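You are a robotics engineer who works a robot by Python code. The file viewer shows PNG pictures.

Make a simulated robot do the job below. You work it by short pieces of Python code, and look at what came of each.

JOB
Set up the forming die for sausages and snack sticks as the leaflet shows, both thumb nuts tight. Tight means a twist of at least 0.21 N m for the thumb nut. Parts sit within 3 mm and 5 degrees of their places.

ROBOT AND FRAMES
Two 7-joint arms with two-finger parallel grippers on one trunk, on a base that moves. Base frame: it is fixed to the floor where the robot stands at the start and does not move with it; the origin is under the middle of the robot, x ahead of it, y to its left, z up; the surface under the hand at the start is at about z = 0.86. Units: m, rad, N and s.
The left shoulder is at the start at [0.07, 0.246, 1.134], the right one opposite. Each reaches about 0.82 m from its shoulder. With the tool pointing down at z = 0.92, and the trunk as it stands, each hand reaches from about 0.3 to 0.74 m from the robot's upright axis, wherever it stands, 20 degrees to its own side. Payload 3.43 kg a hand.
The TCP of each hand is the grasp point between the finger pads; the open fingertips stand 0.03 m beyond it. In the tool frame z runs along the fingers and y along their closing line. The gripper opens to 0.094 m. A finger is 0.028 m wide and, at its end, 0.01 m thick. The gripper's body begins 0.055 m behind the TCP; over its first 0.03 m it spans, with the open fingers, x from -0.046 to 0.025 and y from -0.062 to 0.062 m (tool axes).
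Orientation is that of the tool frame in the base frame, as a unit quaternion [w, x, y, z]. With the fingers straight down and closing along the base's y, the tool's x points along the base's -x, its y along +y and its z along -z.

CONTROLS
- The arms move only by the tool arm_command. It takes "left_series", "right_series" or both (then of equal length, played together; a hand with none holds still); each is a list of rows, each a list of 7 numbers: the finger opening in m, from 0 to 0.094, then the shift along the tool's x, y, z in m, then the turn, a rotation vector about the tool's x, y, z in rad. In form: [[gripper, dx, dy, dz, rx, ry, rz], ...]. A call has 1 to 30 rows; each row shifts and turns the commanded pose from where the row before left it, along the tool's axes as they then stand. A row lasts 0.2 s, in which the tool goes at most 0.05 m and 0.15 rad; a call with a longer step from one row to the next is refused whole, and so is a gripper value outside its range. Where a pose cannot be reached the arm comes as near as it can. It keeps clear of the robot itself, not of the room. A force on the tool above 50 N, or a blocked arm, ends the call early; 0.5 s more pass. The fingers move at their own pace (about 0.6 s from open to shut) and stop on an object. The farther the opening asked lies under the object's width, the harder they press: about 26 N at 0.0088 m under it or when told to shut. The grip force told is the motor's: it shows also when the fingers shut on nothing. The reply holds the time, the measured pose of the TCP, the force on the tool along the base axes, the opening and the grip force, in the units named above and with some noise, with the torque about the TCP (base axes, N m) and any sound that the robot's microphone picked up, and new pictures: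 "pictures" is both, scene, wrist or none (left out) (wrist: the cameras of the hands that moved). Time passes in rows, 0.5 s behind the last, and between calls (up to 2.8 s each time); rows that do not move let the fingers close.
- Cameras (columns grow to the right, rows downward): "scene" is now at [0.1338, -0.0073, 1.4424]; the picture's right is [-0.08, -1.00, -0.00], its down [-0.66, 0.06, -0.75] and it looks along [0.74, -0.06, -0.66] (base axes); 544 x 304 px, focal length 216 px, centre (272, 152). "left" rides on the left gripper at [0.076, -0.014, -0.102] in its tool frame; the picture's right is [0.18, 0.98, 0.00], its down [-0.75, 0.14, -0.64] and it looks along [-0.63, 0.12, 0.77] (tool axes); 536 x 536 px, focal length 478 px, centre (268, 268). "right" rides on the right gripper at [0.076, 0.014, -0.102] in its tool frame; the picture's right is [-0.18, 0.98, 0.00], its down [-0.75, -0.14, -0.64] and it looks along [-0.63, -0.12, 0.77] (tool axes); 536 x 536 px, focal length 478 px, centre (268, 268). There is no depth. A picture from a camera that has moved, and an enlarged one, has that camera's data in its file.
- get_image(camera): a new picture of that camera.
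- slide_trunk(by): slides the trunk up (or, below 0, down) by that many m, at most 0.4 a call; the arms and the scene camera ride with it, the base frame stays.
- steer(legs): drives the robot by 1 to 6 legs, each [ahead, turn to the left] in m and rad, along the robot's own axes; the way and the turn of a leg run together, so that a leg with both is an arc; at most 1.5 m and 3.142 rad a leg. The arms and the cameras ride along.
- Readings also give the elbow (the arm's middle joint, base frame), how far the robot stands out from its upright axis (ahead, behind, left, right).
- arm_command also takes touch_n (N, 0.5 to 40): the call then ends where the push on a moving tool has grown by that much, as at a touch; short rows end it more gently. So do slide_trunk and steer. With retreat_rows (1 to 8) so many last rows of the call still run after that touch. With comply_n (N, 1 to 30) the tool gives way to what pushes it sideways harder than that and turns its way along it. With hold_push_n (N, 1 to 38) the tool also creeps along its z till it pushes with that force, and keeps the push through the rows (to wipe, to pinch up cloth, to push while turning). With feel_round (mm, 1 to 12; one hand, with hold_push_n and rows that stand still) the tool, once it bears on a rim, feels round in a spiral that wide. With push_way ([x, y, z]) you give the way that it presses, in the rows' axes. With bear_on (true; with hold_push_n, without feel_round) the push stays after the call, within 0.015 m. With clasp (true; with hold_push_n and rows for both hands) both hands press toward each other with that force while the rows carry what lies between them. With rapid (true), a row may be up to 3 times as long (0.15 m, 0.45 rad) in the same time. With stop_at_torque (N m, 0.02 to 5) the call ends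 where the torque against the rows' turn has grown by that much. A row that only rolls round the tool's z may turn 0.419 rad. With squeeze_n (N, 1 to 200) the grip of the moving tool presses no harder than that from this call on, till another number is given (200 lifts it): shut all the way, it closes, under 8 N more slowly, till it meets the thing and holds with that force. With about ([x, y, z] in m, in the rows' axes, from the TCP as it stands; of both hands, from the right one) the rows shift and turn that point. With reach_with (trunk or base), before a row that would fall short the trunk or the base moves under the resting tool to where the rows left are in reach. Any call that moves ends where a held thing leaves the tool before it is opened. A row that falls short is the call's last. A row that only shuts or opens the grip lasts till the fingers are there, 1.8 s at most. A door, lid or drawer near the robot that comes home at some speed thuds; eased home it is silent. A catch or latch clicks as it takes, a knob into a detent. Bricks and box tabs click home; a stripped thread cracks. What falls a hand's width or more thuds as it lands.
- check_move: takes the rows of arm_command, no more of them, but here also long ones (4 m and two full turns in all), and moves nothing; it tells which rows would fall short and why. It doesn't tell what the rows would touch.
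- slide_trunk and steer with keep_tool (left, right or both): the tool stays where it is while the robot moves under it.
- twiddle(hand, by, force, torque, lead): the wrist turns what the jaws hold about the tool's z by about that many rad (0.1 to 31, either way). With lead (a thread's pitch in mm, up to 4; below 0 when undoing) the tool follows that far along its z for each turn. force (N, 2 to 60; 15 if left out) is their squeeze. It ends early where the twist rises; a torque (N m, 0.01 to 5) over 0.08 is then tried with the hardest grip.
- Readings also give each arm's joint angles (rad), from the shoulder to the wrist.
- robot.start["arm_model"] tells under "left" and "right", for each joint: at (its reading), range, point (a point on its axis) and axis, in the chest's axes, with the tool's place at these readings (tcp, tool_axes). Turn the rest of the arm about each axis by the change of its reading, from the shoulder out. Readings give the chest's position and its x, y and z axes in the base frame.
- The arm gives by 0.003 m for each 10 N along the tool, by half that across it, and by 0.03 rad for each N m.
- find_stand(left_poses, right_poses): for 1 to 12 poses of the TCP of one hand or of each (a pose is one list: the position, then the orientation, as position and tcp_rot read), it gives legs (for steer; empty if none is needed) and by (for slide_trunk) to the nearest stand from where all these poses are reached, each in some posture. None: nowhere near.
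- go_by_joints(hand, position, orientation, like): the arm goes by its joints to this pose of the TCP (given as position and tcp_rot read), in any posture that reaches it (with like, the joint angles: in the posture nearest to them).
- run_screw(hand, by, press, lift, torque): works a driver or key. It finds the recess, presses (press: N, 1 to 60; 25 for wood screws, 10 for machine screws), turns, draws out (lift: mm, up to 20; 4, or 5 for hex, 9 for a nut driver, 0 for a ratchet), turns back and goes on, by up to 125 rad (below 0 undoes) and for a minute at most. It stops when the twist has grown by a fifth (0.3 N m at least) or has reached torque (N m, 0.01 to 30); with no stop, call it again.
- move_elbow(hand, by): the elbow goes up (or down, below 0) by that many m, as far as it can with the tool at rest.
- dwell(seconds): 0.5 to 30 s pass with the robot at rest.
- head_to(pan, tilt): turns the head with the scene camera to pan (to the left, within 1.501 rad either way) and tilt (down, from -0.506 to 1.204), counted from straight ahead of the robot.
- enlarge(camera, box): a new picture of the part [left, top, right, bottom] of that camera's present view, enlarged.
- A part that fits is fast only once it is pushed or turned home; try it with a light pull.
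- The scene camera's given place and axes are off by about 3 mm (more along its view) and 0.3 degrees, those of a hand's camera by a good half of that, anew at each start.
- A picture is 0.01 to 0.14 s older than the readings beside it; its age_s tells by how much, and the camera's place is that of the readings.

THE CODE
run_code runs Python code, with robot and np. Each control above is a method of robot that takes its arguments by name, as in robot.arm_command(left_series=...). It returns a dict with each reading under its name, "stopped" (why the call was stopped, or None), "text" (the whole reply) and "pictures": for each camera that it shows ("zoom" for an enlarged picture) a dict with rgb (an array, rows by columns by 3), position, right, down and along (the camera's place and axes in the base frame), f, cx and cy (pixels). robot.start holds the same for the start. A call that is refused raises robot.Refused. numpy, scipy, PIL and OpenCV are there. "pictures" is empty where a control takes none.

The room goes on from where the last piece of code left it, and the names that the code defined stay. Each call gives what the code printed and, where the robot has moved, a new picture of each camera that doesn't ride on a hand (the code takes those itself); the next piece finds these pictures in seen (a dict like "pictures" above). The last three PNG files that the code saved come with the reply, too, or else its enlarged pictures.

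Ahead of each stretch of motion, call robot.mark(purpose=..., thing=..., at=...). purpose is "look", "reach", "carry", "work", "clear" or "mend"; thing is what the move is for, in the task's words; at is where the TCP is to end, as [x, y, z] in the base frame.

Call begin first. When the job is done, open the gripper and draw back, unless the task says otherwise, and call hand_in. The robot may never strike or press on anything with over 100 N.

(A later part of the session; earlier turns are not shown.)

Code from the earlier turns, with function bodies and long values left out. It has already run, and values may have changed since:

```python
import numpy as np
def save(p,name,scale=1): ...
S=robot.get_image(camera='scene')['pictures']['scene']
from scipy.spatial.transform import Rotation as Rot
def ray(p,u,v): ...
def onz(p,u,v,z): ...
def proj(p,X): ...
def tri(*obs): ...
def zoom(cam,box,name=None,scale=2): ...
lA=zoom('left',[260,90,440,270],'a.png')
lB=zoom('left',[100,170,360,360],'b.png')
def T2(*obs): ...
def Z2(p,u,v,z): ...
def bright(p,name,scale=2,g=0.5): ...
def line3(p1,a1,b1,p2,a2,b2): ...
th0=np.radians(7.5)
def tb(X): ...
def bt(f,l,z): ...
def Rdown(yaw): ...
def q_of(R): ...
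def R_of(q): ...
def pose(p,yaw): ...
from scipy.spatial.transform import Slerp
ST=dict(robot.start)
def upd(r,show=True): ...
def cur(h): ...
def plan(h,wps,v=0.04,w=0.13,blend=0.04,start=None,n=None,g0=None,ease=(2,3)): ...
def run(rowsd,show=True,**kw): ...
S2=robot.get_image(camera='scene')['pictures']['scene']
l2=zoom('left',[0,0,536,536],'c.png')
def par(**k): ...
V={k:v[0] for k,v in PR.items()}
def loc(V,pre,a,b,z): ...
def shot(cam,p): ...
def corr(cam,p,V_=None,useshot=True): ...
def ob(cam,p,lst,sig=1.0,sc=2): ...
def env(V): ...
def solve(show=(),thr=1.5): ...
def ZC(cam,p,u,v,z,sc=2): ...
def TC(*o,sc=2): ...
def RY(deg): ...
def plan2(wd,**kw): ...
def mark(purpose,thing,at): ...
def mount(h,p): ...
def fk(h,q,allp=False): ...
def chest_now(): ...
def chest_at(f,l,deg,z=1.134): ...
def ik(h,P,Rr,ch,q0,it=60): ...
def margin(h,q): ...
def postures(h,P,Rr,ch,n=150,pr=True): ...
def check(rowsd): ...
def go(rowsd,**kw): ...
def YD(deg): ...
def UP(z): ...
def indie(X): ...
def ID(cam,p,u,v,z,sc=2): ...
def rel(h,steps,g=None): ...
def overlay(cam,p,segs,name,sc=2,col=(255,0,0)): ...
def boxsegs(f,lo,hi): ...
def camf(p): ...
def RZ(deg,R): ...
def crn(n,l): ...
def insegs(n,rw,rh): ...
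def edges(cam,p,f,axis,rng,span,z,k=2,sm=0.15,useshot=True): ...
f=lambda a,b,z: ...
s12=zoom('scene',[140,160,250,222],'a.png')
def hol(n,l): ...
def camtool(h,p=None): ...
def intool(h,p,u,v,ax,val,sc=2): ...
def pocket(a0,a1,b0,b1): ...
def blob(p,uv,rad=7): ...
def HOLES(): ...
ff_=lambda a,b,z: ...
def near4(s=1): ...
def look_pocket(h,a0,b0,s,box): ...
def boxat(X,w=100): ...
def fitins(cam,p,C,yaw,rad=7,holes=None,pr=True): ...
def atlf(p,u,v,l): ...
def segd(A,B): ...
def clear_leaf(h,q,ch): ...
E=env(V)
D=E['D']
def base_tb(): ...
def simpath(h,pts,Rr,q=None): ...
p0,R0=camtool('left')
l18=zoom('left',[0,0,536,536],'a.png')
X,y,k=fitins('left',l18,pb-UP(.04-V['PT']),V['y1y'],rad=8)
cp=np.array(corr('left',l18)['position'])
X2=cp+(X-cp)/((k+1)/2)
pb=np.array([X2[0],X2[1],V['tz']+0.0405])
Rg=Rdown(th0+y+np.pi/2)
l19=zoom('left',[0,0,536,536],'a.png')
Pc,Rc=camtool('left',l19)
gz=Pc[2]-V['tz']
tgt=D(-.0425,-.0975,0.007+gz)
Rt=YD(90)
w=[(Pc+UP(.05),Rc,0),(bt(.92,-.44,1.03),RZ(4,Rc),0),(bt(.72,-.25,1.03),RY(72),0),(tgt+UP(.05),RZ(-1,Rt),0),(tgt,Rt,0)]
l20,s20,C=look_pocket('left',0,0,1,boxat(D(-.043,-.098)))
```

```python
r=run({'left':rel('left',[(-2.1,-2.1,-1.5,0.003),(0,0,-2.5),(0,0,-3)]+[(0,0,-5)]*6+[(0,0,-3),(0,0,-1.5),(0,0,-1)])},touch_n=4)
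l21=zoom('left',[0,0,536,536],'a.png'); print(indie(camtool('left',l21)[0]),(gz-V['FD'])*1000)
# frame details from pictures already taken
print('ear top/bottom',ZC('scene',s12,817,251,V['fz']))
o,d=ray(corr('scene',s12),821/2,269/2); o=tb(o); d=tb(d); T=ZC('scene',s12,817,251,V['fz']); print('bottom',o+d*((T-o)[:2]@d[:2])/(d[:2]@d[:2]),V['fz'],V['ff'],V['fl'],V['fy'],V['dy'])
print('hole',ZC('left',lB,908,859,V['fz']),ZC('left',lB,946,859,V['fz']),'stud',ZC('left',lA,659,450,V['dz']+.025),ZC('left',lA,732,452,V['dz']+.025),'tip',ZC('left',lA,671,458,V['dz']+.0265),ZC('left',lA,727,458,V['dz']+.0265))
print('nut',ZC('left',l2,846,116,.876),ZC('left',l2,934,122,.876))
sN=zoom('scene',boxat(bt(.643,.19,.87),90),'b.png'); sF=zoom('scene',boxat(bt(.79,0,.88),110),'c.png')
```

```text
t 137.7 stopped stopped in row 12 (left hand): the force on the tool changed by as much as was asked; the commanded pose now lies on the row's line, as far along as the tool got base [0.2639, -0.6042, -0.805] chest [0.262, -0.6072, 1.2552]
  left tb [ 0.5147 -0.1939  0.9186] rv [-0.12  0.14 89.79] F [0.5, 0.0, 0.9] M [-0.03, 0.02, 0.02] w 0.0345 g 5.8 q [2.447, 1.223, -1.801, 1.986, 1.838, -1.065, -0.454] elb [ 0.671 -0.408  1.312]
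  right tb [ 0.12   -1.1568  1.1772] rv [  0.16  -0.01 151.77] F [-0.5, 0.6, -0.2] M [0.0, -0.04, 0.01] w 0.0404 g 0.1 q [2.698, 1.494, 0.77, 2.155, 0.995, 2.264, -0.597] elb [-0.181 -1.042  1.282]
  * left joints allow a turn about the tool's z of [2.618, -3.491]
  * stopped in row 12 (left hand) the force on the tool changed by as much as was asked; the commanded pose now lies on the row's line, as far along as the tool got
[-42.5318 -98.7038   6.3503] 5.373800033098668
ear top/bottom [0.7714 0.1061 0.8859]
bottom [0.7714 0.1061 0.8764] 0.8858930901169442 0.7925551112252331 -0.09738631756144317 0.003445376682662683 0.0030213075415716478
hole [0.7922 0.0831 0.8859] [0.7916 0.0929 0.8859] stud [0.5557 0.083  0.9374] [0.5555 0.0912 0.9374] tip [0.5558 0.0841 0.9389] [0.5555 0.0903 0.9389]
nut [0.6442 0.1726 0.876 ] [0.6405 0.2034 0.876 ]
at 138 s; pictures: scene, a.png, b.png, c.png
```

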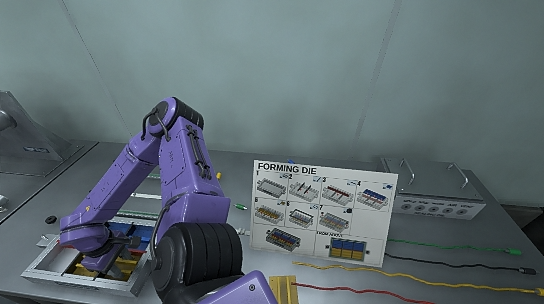

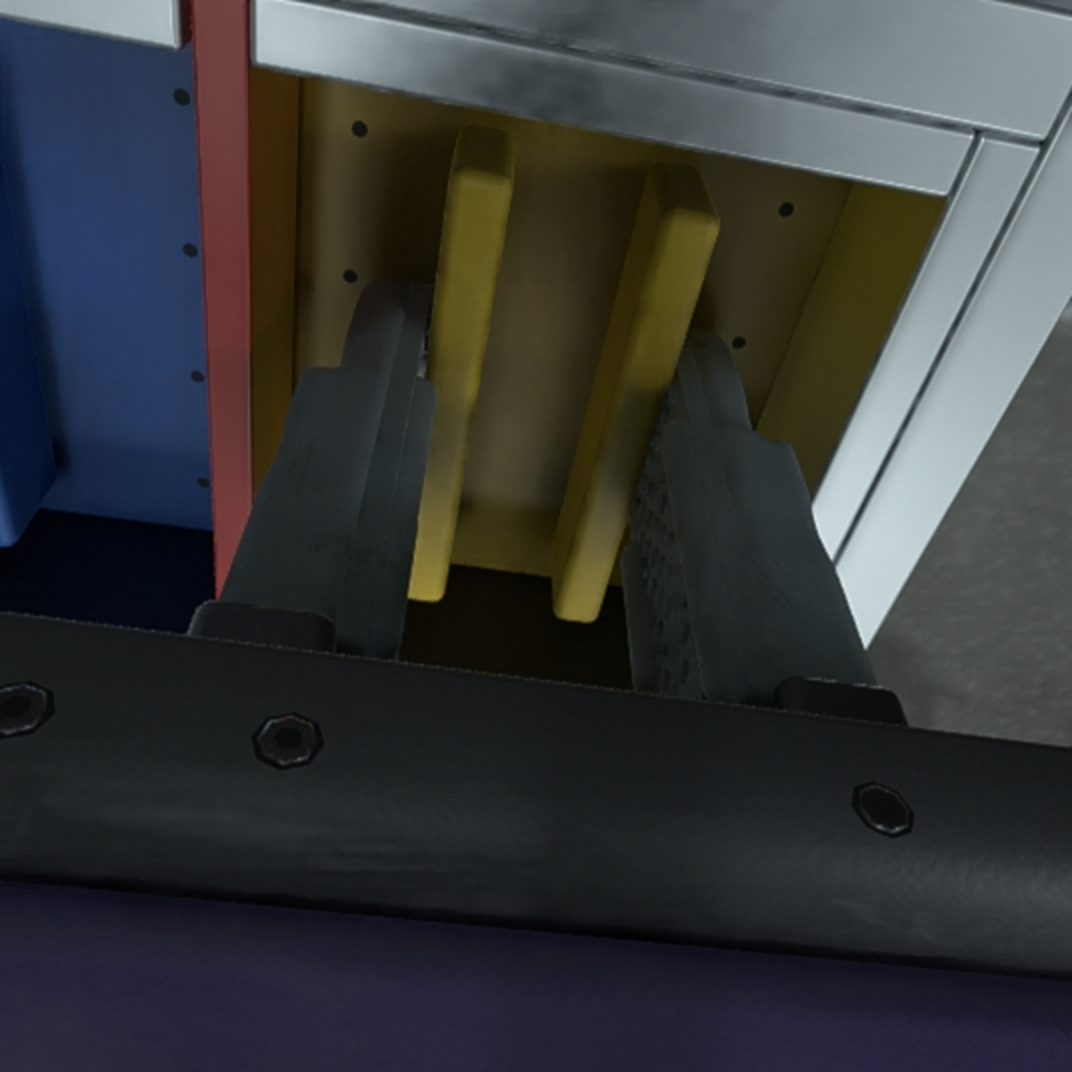

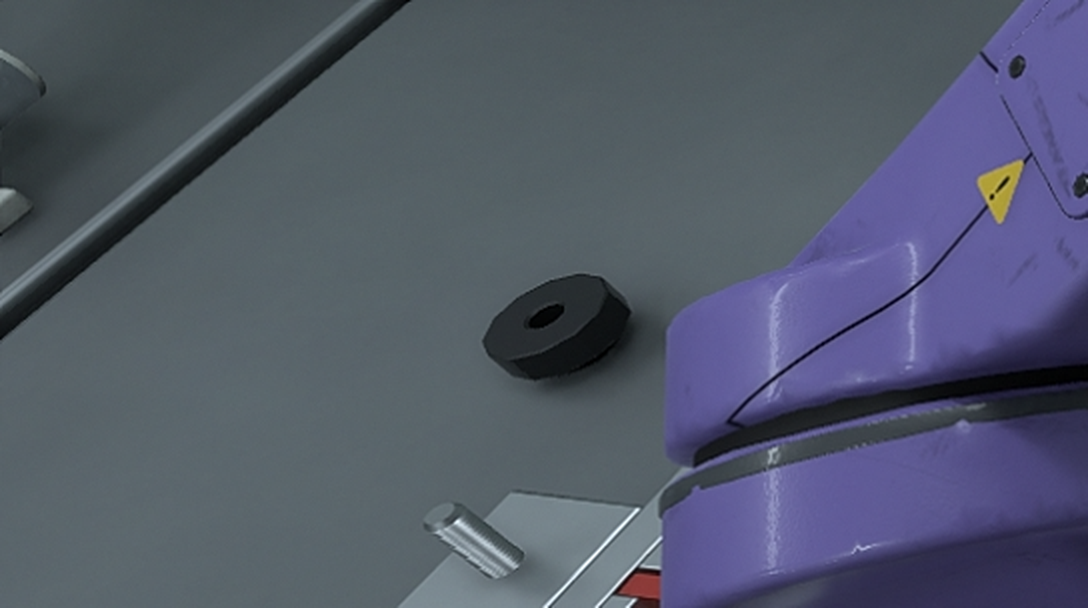

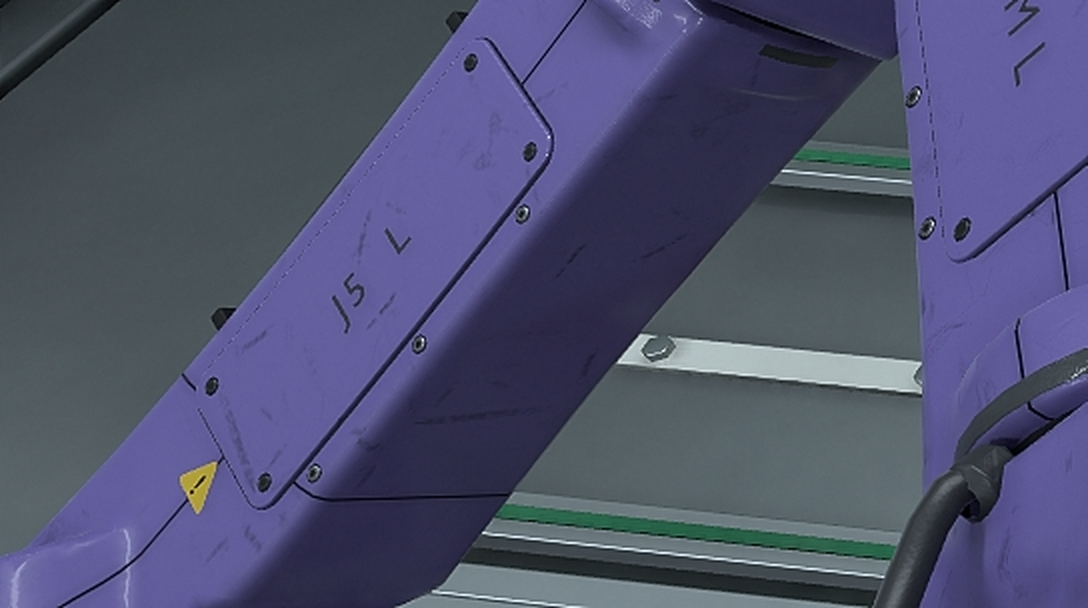

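```python
p0,R0=camtool('left'); mark('clear','yellow snack stick insert',bt(.66,-.76,1.2))
r=run({'left':[[0.042,0,0,0,0,0,0]]},show=False); p0,R0=camtool('left')
rows=plan('left',[(p0+UP(.08),R0,.042),(bt(.66,-.32,1.19),RY(45),.05),(bt(.72,-.55,1.21),RY(0),.06),(bt(.67,-.76,1.21),RY(-45),.06)],v=0.045,w=0.145,blend=[.04,.1,.1],start=(p0,R0))
r=go({'left':rows}); print(len(rows),clear_leaf('left',ST['left_joint angles'],chest_now()))
s25=zoom('scene',boxat(D(0,0),150),'a.png'); sF=zoom('scene',boxat(bt(.85,-.1,.88),150),'b.png')
```

```text
Traceback (most recent call last):
  File "code71", line 4, in <module>
    r=go({'left':rows}); print(len(rows),clear_leaf('left',ST['left_joint angles'],chest_now()))
  File "code23", line 14, in go
    if 'every row' not in c: raise RuntimeError(c)
                             ^^^^^^^^^^^^^^^^^^^^^
RuntimeError: left hand would fall short: row 16, 17, 18, 19, 20, 21 (row 16: joint 2, 6 at its end (1 is at the shoulder); short by 0.02 m and 0.07 rad; another posture of the arm reaches the last pose; with reach_with the robot looks for a place from which the rows are in reach)
at 138 s; pictures: scene
```

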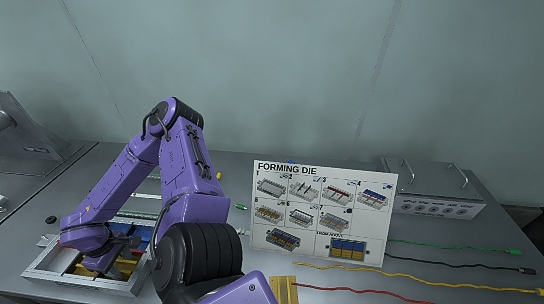

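```python
save(dict(rgb=S['rgb'][60:220,0:200]),'a.png',5); save(dict(rgb=S2['rgb'][60:220,0:200]),'b.png',5)
def simrows(h,wps,ch,q,n=6):
    q=np.array(q,float); P,Rm=fk(h,q); P=ch[0]+ch[1]@P; Rr=Rot.from_matrix(ch[1]@Rm)
    for Pn,Rn in wps:
        sl=Slerp([0,1],Rot.concatenate([Rr,Rn]))
        for t in np.linspace(0,1,n+1)[1:]: q,ok=ik(h,P+(Pn-P)*t,sl(t),ch,q)
        P,Rr=Pn,Rn; print('  ',tb(P).round(3),ok,q.round(2),tb(ch[0]+ch[1]@fk(h,q,True)[2][3]).round(3))
    return q
w=[(p0+UP(.08),R0,.042),(bt(.58,-.26,1.19),RY(40),.06)]
print(check({'left':plan('left',w,start=(p0,R0))}))
q=simrows('left',[x[:2] for x in w],chest_now(),ST['left_joint angles'])
ch=chest_at(.181,-.098,0,1.255); print(tb(ch[0]+ch[1]@fk('left',q)[0]))
q2=simrows('left',[(bt(.35,.47,1.05),RY(30)),(bt(.62,.33,1.02),RY(-30)),(bt(.79,.09,1.0),RY(-90))],ch,q)
```

```text
every row is in reach
   [ 0.514 -0.197  0.999] True [ 2.4   1.06 -1.93  2.09  1.76 -1.25 -0.34] [ 0.676 -0.443  1.348]
   [ 0.58 -0.26  1.19] True [ 2.26  0.53 -2.16  2.16  1.5  -1.69 -0.67] [ 0.658 -0.584  1.418]
[0.118  0.4467 1.1899]
   [0.35 0.47 1.05] True [ 2.    0.1  -1.4   2.2   1.71 -1.36 -1.31] [0.512 0.206 1.37 ]
   [0.62 0.33 1.02] True [ 2.05 -0.4  -0.94  1.89  1.58 -1.24 -1.44] [0.503 0.057 1.367]
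   [0.79 0.09 1.  ] True [ 2.06 -0.4  -0.37  1.22  0.94 -1.14 -1.47] [0.503 0.045 1.358]
at 138 s; pictures: scene, a.png, b.png
```

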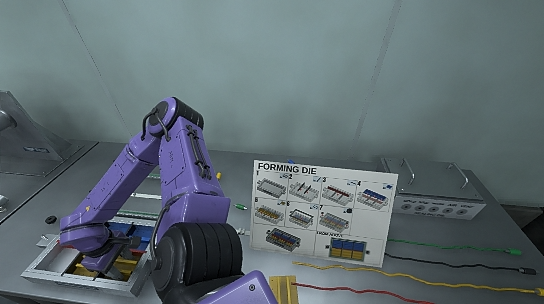

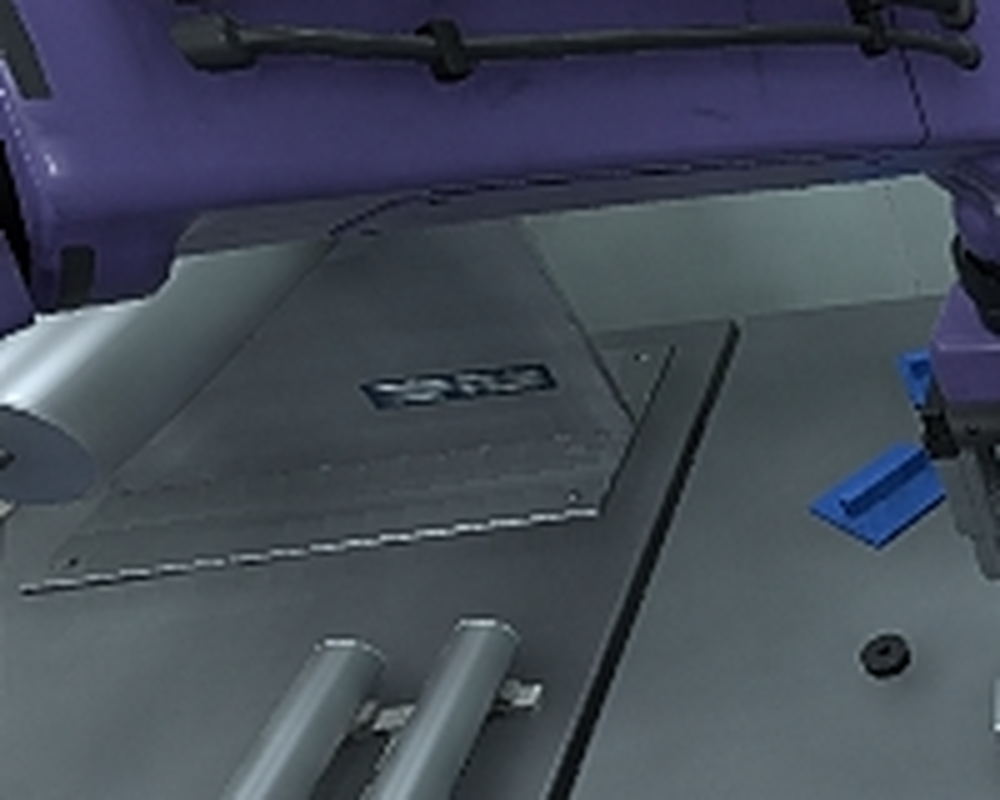

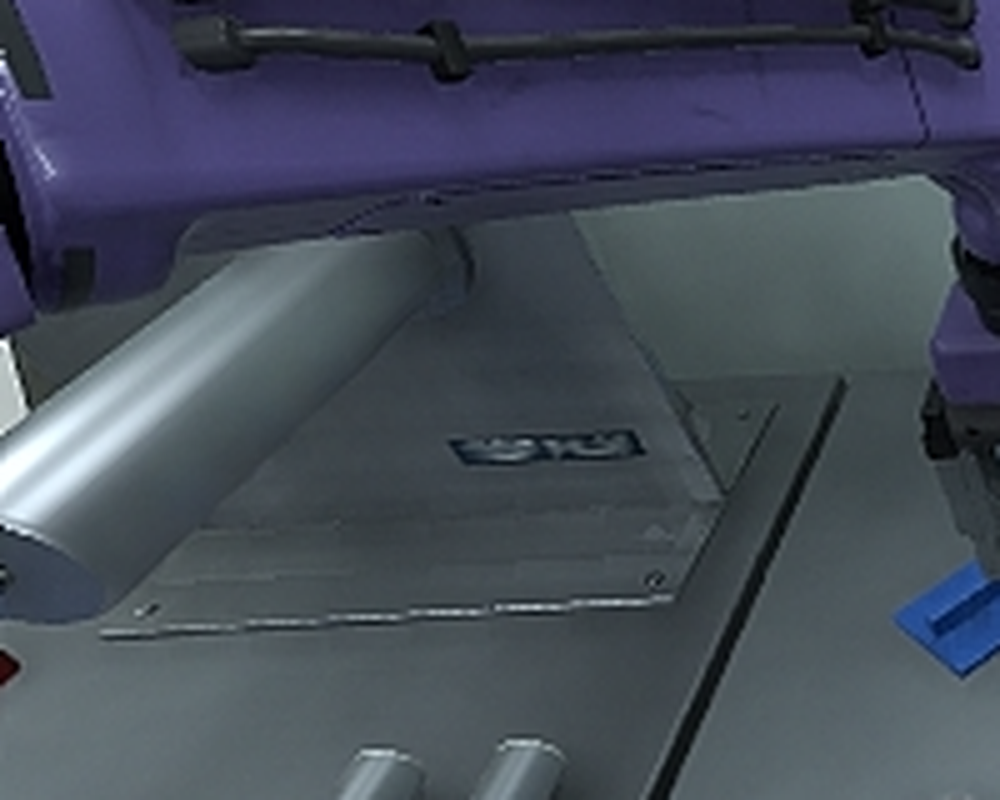

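```python
Xr,e=TC(('scene',S,19.2,154),('scene',S2,21,178.6),sc=1); dr=np.linalg.norm(Xr[:2]-[.181,-.098]); print('roller end',Xr,e,dr)
assert dr>0.72
mark('clear','yellow snack stick insert',bt(.58,-.26,1.19))
r=go({'left':plan('left',w,v=0.045,w=.14,start=(p0,R0))})
(bf,bl,_),hd=base_tb()
pb=E['P']('y3',0,0,0.040); mark('reach','yellow snack stick insert',pb)
r=upd(robot.steer(legs=[[0,float(np.radians(-89.7-hd))],[float(bl+0.098),0],[0,float(np.radians(89.7))]]))
print(base_tb(),r['stands out'])
r=upd(robot.head_to(pan=-0.1,tilt=0.95),False)
```

```text
roller end [0.6623 0.5126 1.081 ] [0.2 0.2] 0.7774828066031626
t 140.7 stopped None base [0.2639, -0.6042, -0.805] chest [0.2622, -0.6072, 1.2549]
  left tb [ 0.579  -0.2594  1.19  ] rv [ 0.45 -0.26 40.55] F [-0.5, 0.1, -0.7] M [0.0, 0.0, -0.02] w 0.0588 g 0.0 q [2.257, 0.525, -2.162, 2.154, 1.492, -1.681, -0.663] elb [ 0.658 -0.585  1.417]
  right tb [ 0.1202 -1.1569  1.1773] rv [  0.16  -0.01 151.77] F [0.4, -0.5, 0.4] M [0.0, -0.01, 0.02] w 0.0404 g 0.0 q [2.698, 1.492, 0.77, 2.155, 0.995, 2.265, -0.597] elb [-0.181 -1.042  1.282]
  * left joints allow a turn about the tool's z of [2.269, -3.665]
t 149.4 stopped None base [0.1865, -0.0742, 0.143] chest [0.1874, -0.0727, 1.2552]
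  left tb [0.1066 0.4493 1.1897] rv [ 0.26 -0.02 94.43] F [-0.9, 0.2, -0.3] M [0.02, -0.03, 0.02] w 0.0588 g 0.0 q [2.262, 0.525, -2.161, 2.154, 1.489, -1.676, -0.661] elb [0.417 0.32  1.419]
  right tb [ 0.5614 -0.4518  1.176 ] rv [  -0.01   -0.16 -154.4 ] F [0.1, -0.1, -1.0] M [-0.04, -0.02, 0.0] w 0.0404 g 0.1 q [2.698, 1.492, 0.768, 2.154, 0.995, 2.264, -0.597] elb [ 0.288 -0.627  1.284]
(array([ 0.1763, -0.0965,  1.2552]), np.float64(0.6284818609156654)) [0.483, 0.272, 0.605, 0.602]
at 151 s; pictures: scene
```

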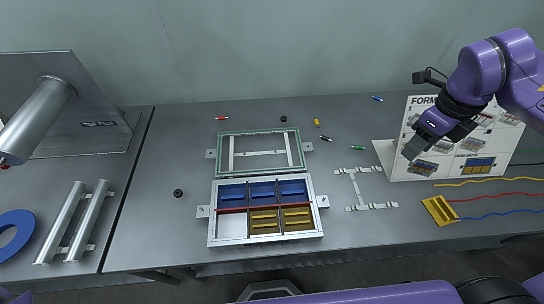

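```python
s26=zoom('scene',[185,165,345,255]); s26F=zoom('scene',[195,108,325,180])
Rg=Rdown(th0+V['y3y']+1.5*np.pi)
r=go({'right':plan('right',[(pb+UP(.13)+bt(0,.02,0),RZ(2,Rg),.05),(pb+UP(.04),Rg,.048)],v=0.045,blend=.05,start=camtool('right'))})
r27=zoom('right',[0,0,536,536],'a.png'); Pc,Rc=camtool('right',r27); print(tb(Pc),tb(pb))
X,y,k=fitins('right',r27,E['P']('y3',0,0,V['PT']),V['y3y'],rad=10,holes=near4())
```

```text
t 154.0 stopped None base [0.1865, -0.0742, 0.143] chest [0.1874, -0.0726, 1.2554]
  left tb [0.107  0.4495 1.1896] rv [ 0.26 -0.02 94.36] F [0.4, 0.3, 0.4] M [0.01, -0.01, -0.02] w 0.0588 g 0.0 q [2.262, 0.527, -2.161, 2.154, 1.489, -1.676, -0.663] elb [0.416 0.32  1.418]
  right tb [ 0.5121 -0.6737  0.9398] rv [  -0.51    0.03 -170.82] F [-0.5, -0.3, -0.5] M [-0.01, -0.02, -0.02] w 0.0495 g 0.0 q [2.532, 2.157, 0.665, 1.77, 0.438, 2.005, -0.984] elb [ 0.188 -0.594  1.12 ]
  * right joints allow a turn about the tool's z of [4.538, -2.269]
[ 0.513  -0.6729  0.9406] [ 0.5124 -0.6723  0.9   ]
  right n 4 tb [ 0.5118 -0.6719  0.8665] die [ -46.3 -573.8  -45.8] yaw -80.85 rel die -81.02 scale 1.0141 res 0.03
at 154 s; pictures: scene, a.png
```

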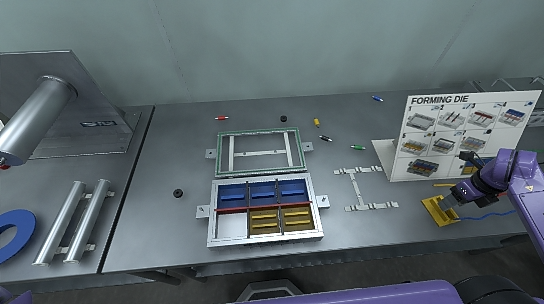

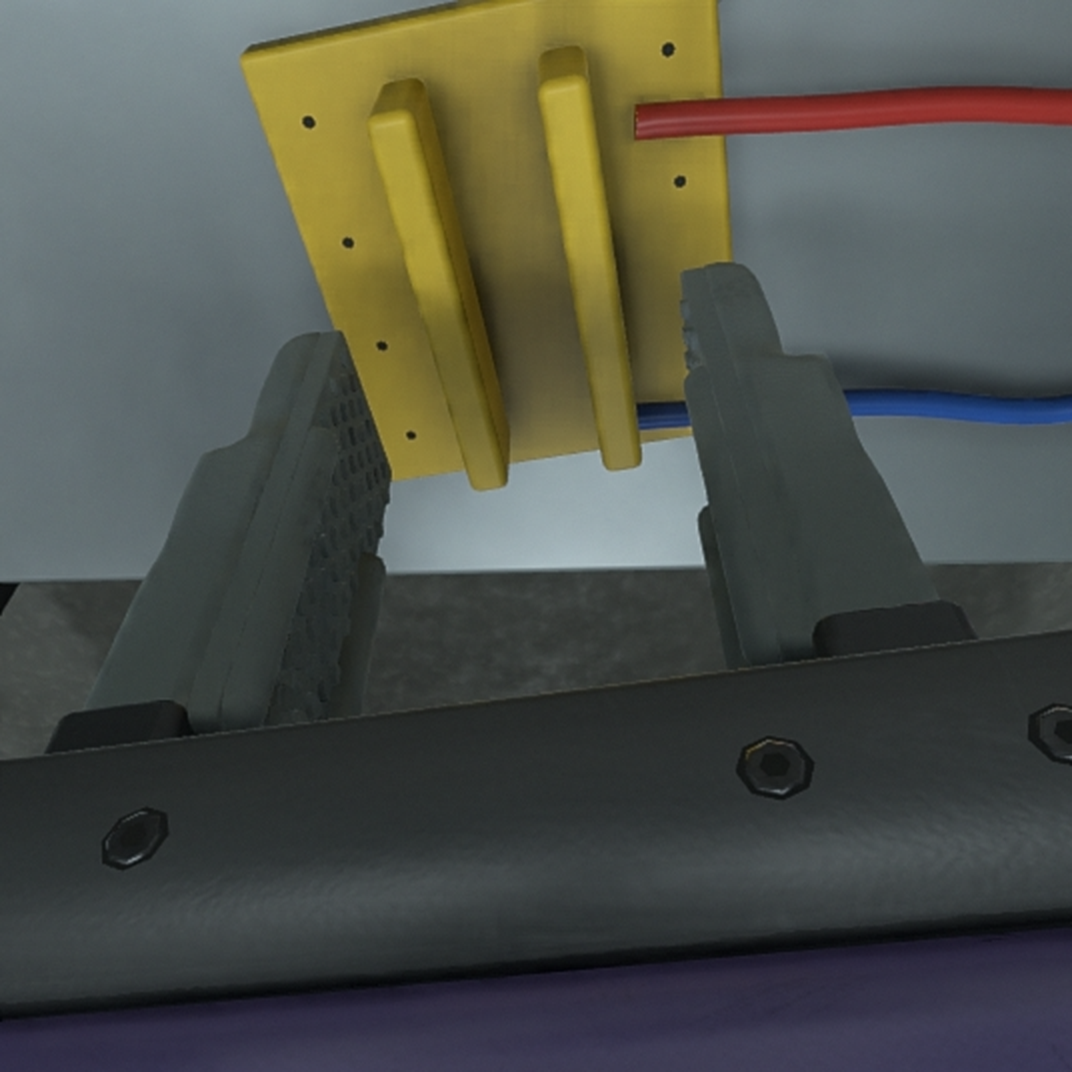

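```python
cp=np.array(corr('right',r27)['position']); X2=cp+(X-cp)/k
pb=np.array([X2[0],X2[1],V['tz']+0.042]); Rg=Rdown(th0+y+1.5*np.pi)
r=go({'right':plan('right',[(pb,Rg,.045)],v=0.018,start=(Pc,Rc))+[[0,0,0,0,0,0,0]]},squeeze_n=7)
assert 0.032<ST['right_width']<0.037
r28=zoom('right',[0,0,536,536],'a.png'); Pc,Rc=camtool('right',r28); print(tb(Pc),tb(pb))
_,_,k2=fitins('right',r28,X,y,holes=near4(),rad=9)
gz=Pc[2]-V['tz']-(k2-1)*0.135; print(gz)
mark('carry','yellow snack stick insert',D(-.0435,.098,gz-V['FD']))
r=run({'right':rel('right',[(0,3,.4),(0,5,.3),(0,5,0),(0,5,0),(0,5,0),(0,5,0)])},touch_n=5)
r29=zoom('right',[0,0,536,536],'b.png')
```

```text
t 156.6 stopped None base [0.1865, -0.0742, 0.143] chest [0.1872, -0.0725, 1.2554]
  left tb [0.1069 0.4496 1.1896] rv [ 0.26 -0.02 94.36] F [-0.3, 0.4, 0.2] M [-0.06, 0.02, 0.01] w 0.0588 g 0.0 q [2.262, 0.527, -2.161, 2.154, 1.489, -1.676, -0.663] elb [0.416 0.32  1.418]
  right tb [ 0.5118 -0.6718  0.9014] rv [   0.35    0.15 -170.82] F [-1.1, 0.4, -0.2] M [0.01, 0.02, -0.04] w 0.0347 g 7.6 q [2.581, 2.201, 0.569, 1.719, 0.433, 1.901, -0.955] elb [ 0.188 -0.586  1.108]
  * right joints allow a turn about the tool's z of [4.363, -2.269]
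[ 0.5128 -0.6714  0.9023] [ 0.5129 -0.672   0.902 ]
  right n 4 tb [ 0.5116 -0.6713  0.8665] die [ -46.5 -573.2  -45.8] yaw -80.86 rel die -81.04 scale 1.0159 res 0.07
0.04017974728721045
t 158.3 stopped None base [0.1865, -0.0742, 0.143] chest [0.1879, -0.0721, 1.2544]
  left tb [0.1071 0.4494 1.1896] rv [ 0.26 -0.02 94.36] F [-0.2, -0.1, 0.4] M [0.03, 0.0, -0.02] w 0.0588 g 0.0 q [2.26, 0.527, -2.159, 2.154, 1.491, -1.674, -0.663] elb [0.416 0.32  1.418]
  right tb [ 0.5142 -0.6426  0.902 ] rv [   0.35    0.15 -170.82] F [0.3, -0.4, 0.6] M [0.02, 0.0, 0.0] w 0.0347 g 7.2 q [2.573, 2.231, 0.552, 1.812, 0.391, 1.93, -0.899] elb [ 0.186 -0.583  1.101]
  * right joints allow a turn about the tool's z of [4.363, -2.443]
at 158 s; pictures: scene, a.png, b.png
```

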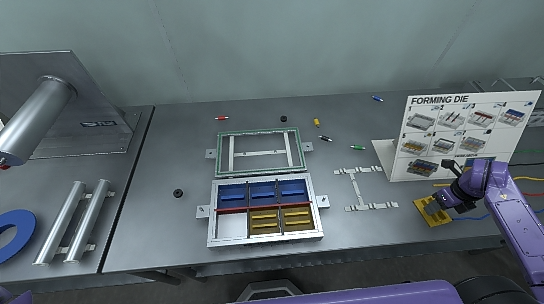

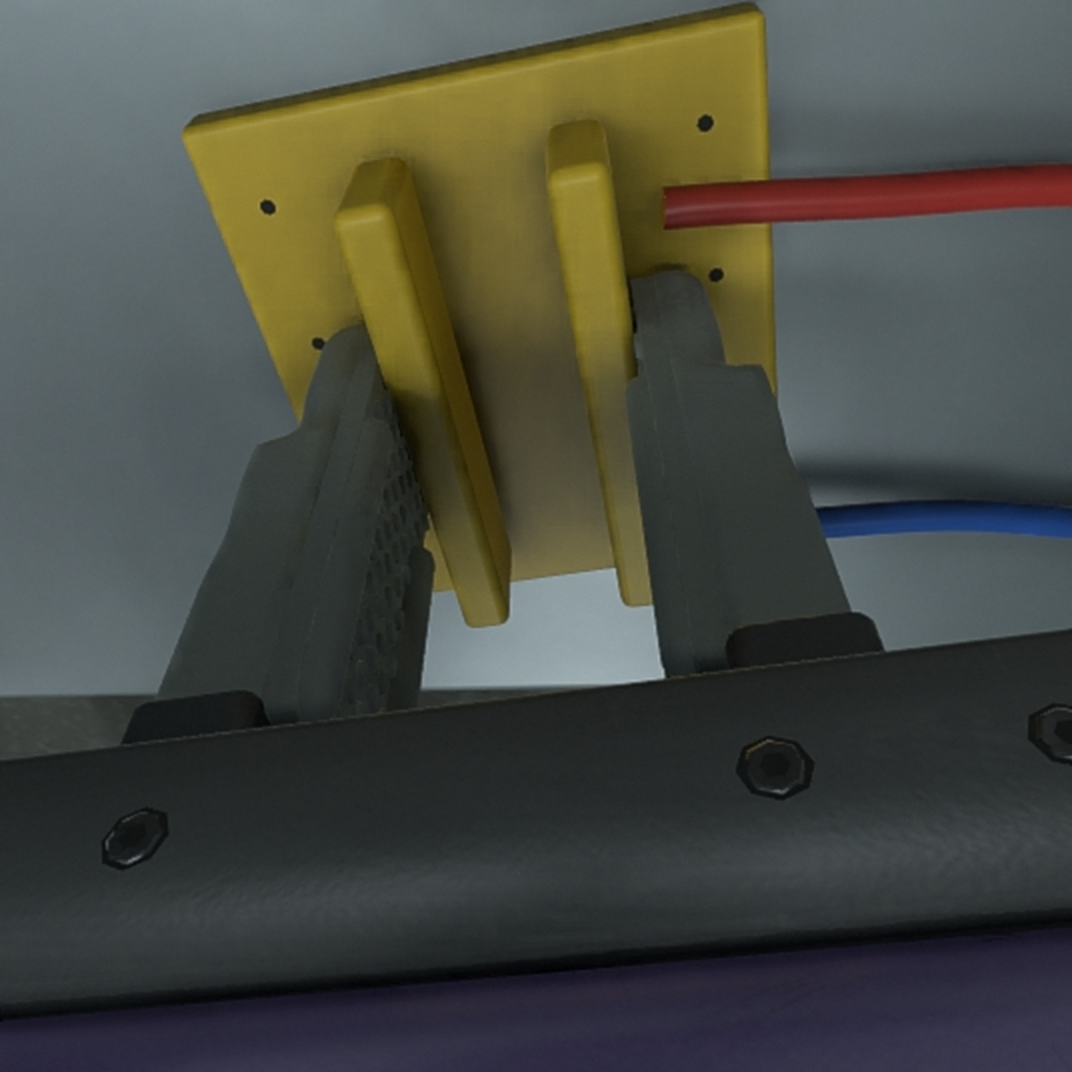

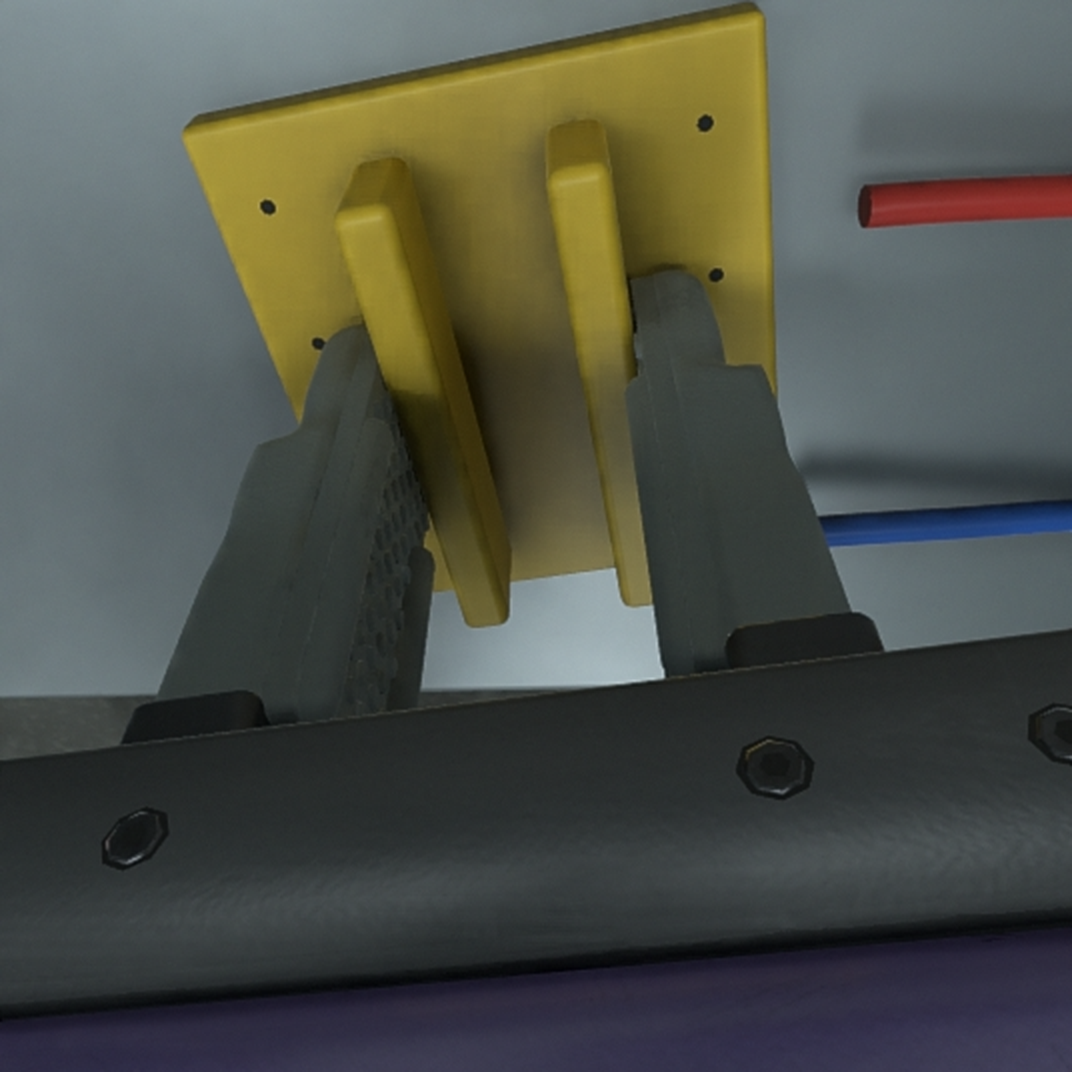

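```python
Pc,Rc=camtool('right',r29); gz=0.0412
tgt=D(-.0435,.098,0.007+gz)
for yw in (90,270):
    Rt=YD(yw)
    w=[(Pc+bt(0,.01,.04),Rc,0),(bt(.513,-.53,1.01),RY(189+(yw-189)*.15),0),(tgt+UP(.05),Rt,0),(tgt,Rt,0)]
    c=check({'right':plan('right',w+[(tgt-UP(.045),Rt,0)],start=(Pc,Rc))}); print(yw,c)
    q=simrows('right',[x[:2] for x in w]+[(tgt-UP(.045),Rt)],chest_now(),ST['right_joint angles'])
    if 'every' in c and margin('right',q)>0.1: break
r=go({'right':plan('right',w,v=0.045,w=0.13,blend=[.02,.06,.035],start=(Pc,Rc))})
r30,s20,C=look_pocket('right',0,0,1,boxat(D(-.043,.098),90))
```

```text
90 every row is in reach
   [ 0.515 -0.634  0.941] True [ 2.52  2.19  0.64  1.9   0.4   2.03 -0.9 ] [ 0.182 -0.588  1.116]
   [ 0.513 -0.53   1.01 ] True [ 2.55  2.14  0.65  2.24  0.32  2.32 -0.47] [ 0.193 -0.595  1.123]
   [ 0.513 -0.     1.011] False [ 2.97  2.57 -1.37  2.32  0.63  2.86  2.8 ] [ 0.211 -0.475  0.999]
   [ 0.513 -0.     0.961] False [ 2.97  2.57 -1.39  2.33  0.45  2.86  2.59] [ 0.211 -0.475  0.999]
   [ 0.513 -0.     0.916] False [ 2.97  2.57 -1.41  2.33  0.22  2.86  2.36] [ 0.21  -0.475  0.999]
270 every row is in reach
   [ 0.515 -0.634  0.941] True [ 2.52  2.19  0.64  1.9   0.4   2.03 -0.9 ] [ 0.182 -0.588  1.116]
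   [ 0.513 -0.53   1.01 ] True [ 2.47  2.09  0.7   2.24  0.43  2.22 -0.85] [ 0.191 -0.603  1.141]
   [ 0.513 -0.     1.011] False [ 2.97  2.57 -1.37  2.32  0.63  2.86 -0.35] [ 0.211 -0.475  0.999]
   [ 0.513 -0.     0.961] False [ 2.97  2.57 -1.39  2.33  0.45  2.86 -0.55] [ 0.211 -0.475  0.999]
   [ 0.513 -0.     0.916] False [ 2.97  2.57 -1.4   2.33  0.22  2.86 -0.78] [ 0.21  -0.475  0.999]
t 163.2 stopped None base [0.1865, -0.0743, 0.143] chest [0.1869, -0.0713, 1.2545]
  left tb [0.1061 0.4495 1.188 ] rv [ 0.26 -0.02 94.36] F [-0.3, -0.1, 0.3] M [-0.01, 0.02, 0.02] w 0.0588 g 0.1 q [2.262, 0.527, -2.159, 2.154, 1.491, -1.674, -0.663] elb [0.416 0.32  1.418]
  right tb [0.5077 0.     0.9602] rv [  0.     0.   -89.63] F [-0.1, 0.1, -1.3] M [-0.02, -0.01, -0.01] w 0.0347 g 8.1 q [1.822, -0.065, 1.094, 1.778, 1.401, 1.23, -0.169] elb [ 0.531 -0.293  1.311]
  * right joints allow a turn about the tool's z of [4.538, -2.793]
tcp [-48.1528  97.4847  49.6861] tilt [0.1178 0.0116]
  right n 2 tb [ 0.5076 -0.002   0.9274] die [-48.4  96.2  15. ] yaw 0.20 rel die 0.03 scale 1.0007 res 0.00
  scene n 4 tb [ 0.5066 -0.0019  0.9274] die [-49.5  96.3  15. ] yaw 0.49 rel die 0.31 scale 0.9973 res 0.03
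at 163 s; pictures: scene, b.png, a.png
```

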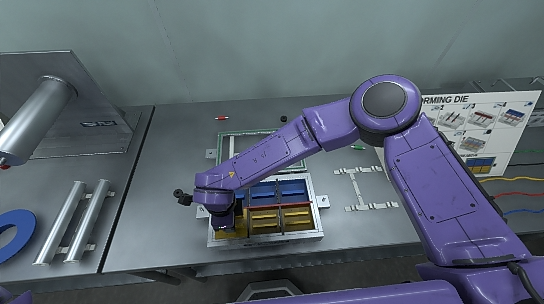

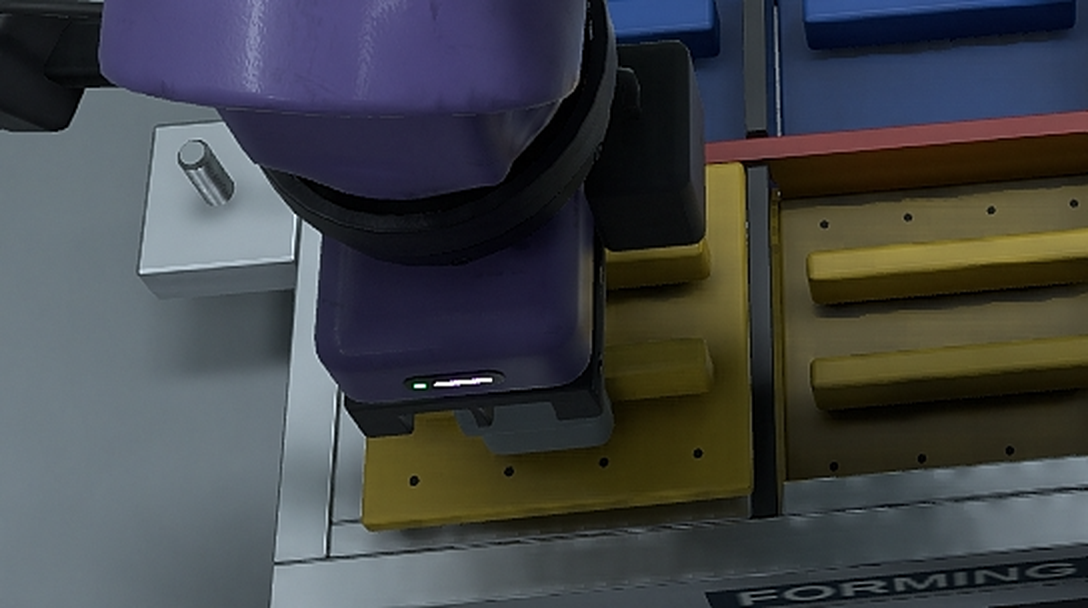

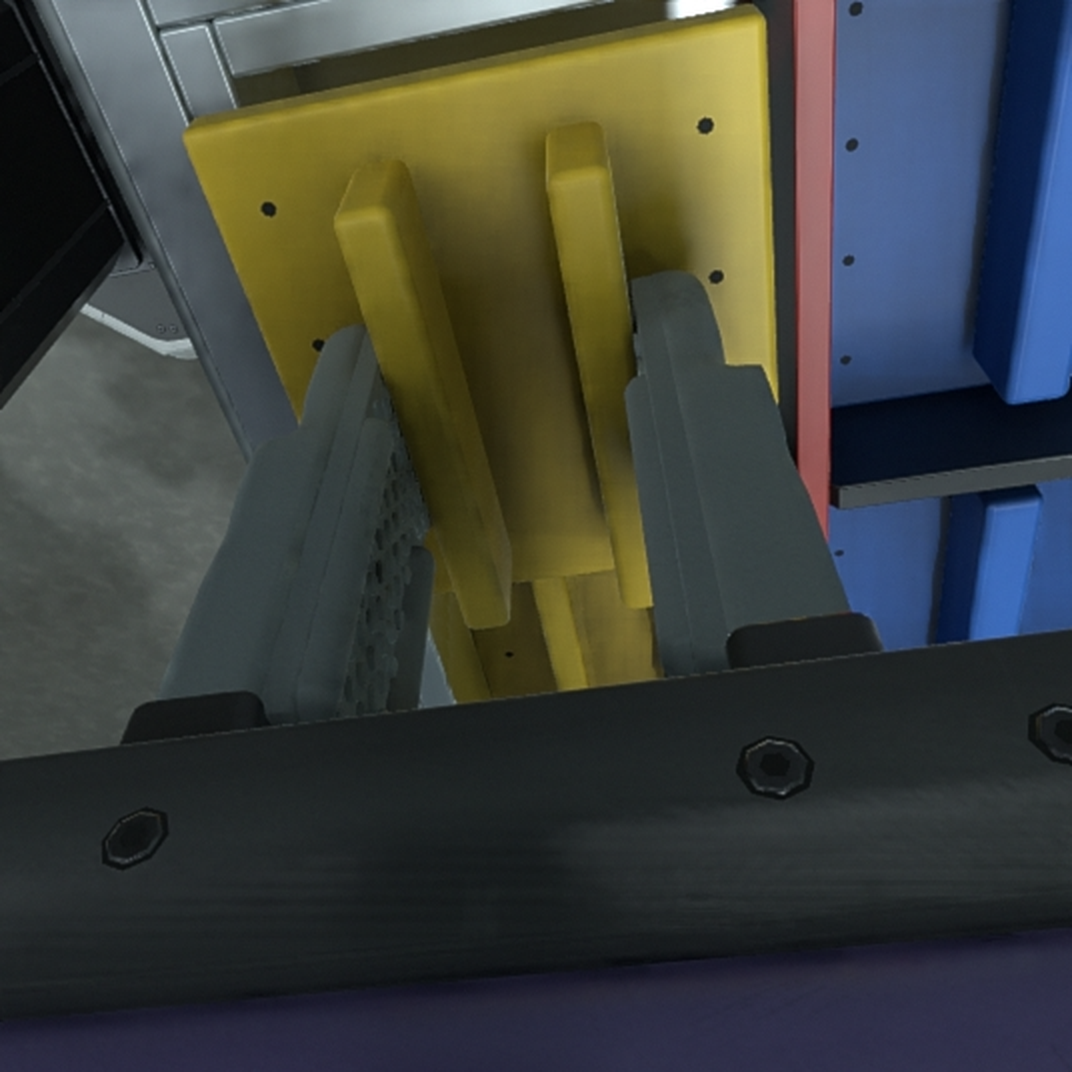

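```python
fitins('right',r30,C+bt(0,-.0013,0),0,rad=8,holes=near4())
print('hand: red',edges('right',r30,D,0,(-5,6),(110,135),-2,2),edges('right',r30,D,0,(-5,6),(65,95),-2,2),'outer',edges('right',r30,D,0,(-108,-100),(130,150),0,1),edges('right',r30,D,0,(-108,-100),(70,95),0,1),'wallL',edges('right',r30,D,1,(140,155),(-80,-72),0,4),'blackL',edges('right',r30,D,1,(42,57),(15,50),-2))
print(ID('right',r30,232,78,V['dz']),ID('right',r30,157,27,V['dz']))
print('scene: red',edges('scene',s20,D,0,(-5,6),(0,40),-2,2),'seam F',edges('scene',s20,D,0,(-96,-87),(-20,35),0),'blackL',edges('scene',s20,D,1,(43,56),(10,25),-2,3),'seam L',edges('scene',s20,D,1,(149,156),(-82,-65),0,2))
```

```text
right n 2 tb [ 0.5076 -0.002   0.9274] die [-48.4  96.2  15. ] yaw 0.20 rel die 0.03 scale 1.0007 res 0.00
hand: red [(-1.7, 224), (3.6, 157)] [(-1.6, 182), (3.8, 135)] outer [(-103.7, 126)] [(-106.2, 33)] wallL out blackL [(44.3, 46), (50.3, 121)]
[-82.9 143.6   0. ] [-90.8 151.9   0. ]
scene: red [(-3.0, 191), (2.3, 77)] seam F [(-92.3, 123), (-91.4, 95)] blackL [(43.1, 72), (43.7, 269), (46.3, 80)] seam L [(150.9, 204), (151.9, 314)]
at 163 s; pictures: none, as the robot has not moved
```

```python
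r=run({'right':rel('right',[(4,0.8,-1,-0.002),(2,0.4,-1.5),(0,0,-2.5),(0,0,-3)]+[(0,0,-5)]*6+[(0,0,-3),(0,0,-1.5),(0,0,-1.5),(0,0,-1)])},touch_n=4)
l21=zoom('right',[0,0,536,536],'a.png'); print(indie(camtool('right',l21)[0]),(gz-V['FD'])*1000)
save(s26F,'b.png',2)
```

```text
t 166.6 stopped stopped in row 14 (right hand): the force on the tool changed by as much as was asked; the commanded pose now lies on the row's line, as far along as the tool got base [0.1865, -0.0742, 0.143] chest [0.1866, -0.0734, 1.2547]
  left tb [0.1061 0.449  1.1882] rv [ 0.26 -0.02 94.36] F [0.3, 0.3, -0.4] M [0.02, 0.0, 0.0] w 0.0588 g 0.0 q [2.262, 0.527, -2.159, 2.154, 1.491, -1.674, -0.663] elb [0.416 0.32  1.418]
  right tb [ 0.5135 -0.      0.9186] rv [  0.14   0.12 -89.63] F [-0.1, -0.2, 0.7] M [0.01, 0.06, -0.03] w 0.0347 g 7.5 q [1.735, -0.101, 1.031, 1.705, 1.358, 1.173, -0.159] elb [ 0.533 -0.286  1.286]
  * right joints allow a turn about the tool's z of [4.538, -2.793]
  * stopped in row 14 (right hand) the force on the tool changed by as much as was asked; the commanded pose now lies on the row's line, as far along as the tool got
[-42.1038  99.3677   8.0916] 6.897788146945673
at 167 s; pictures: scene, a.png, b.png
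```

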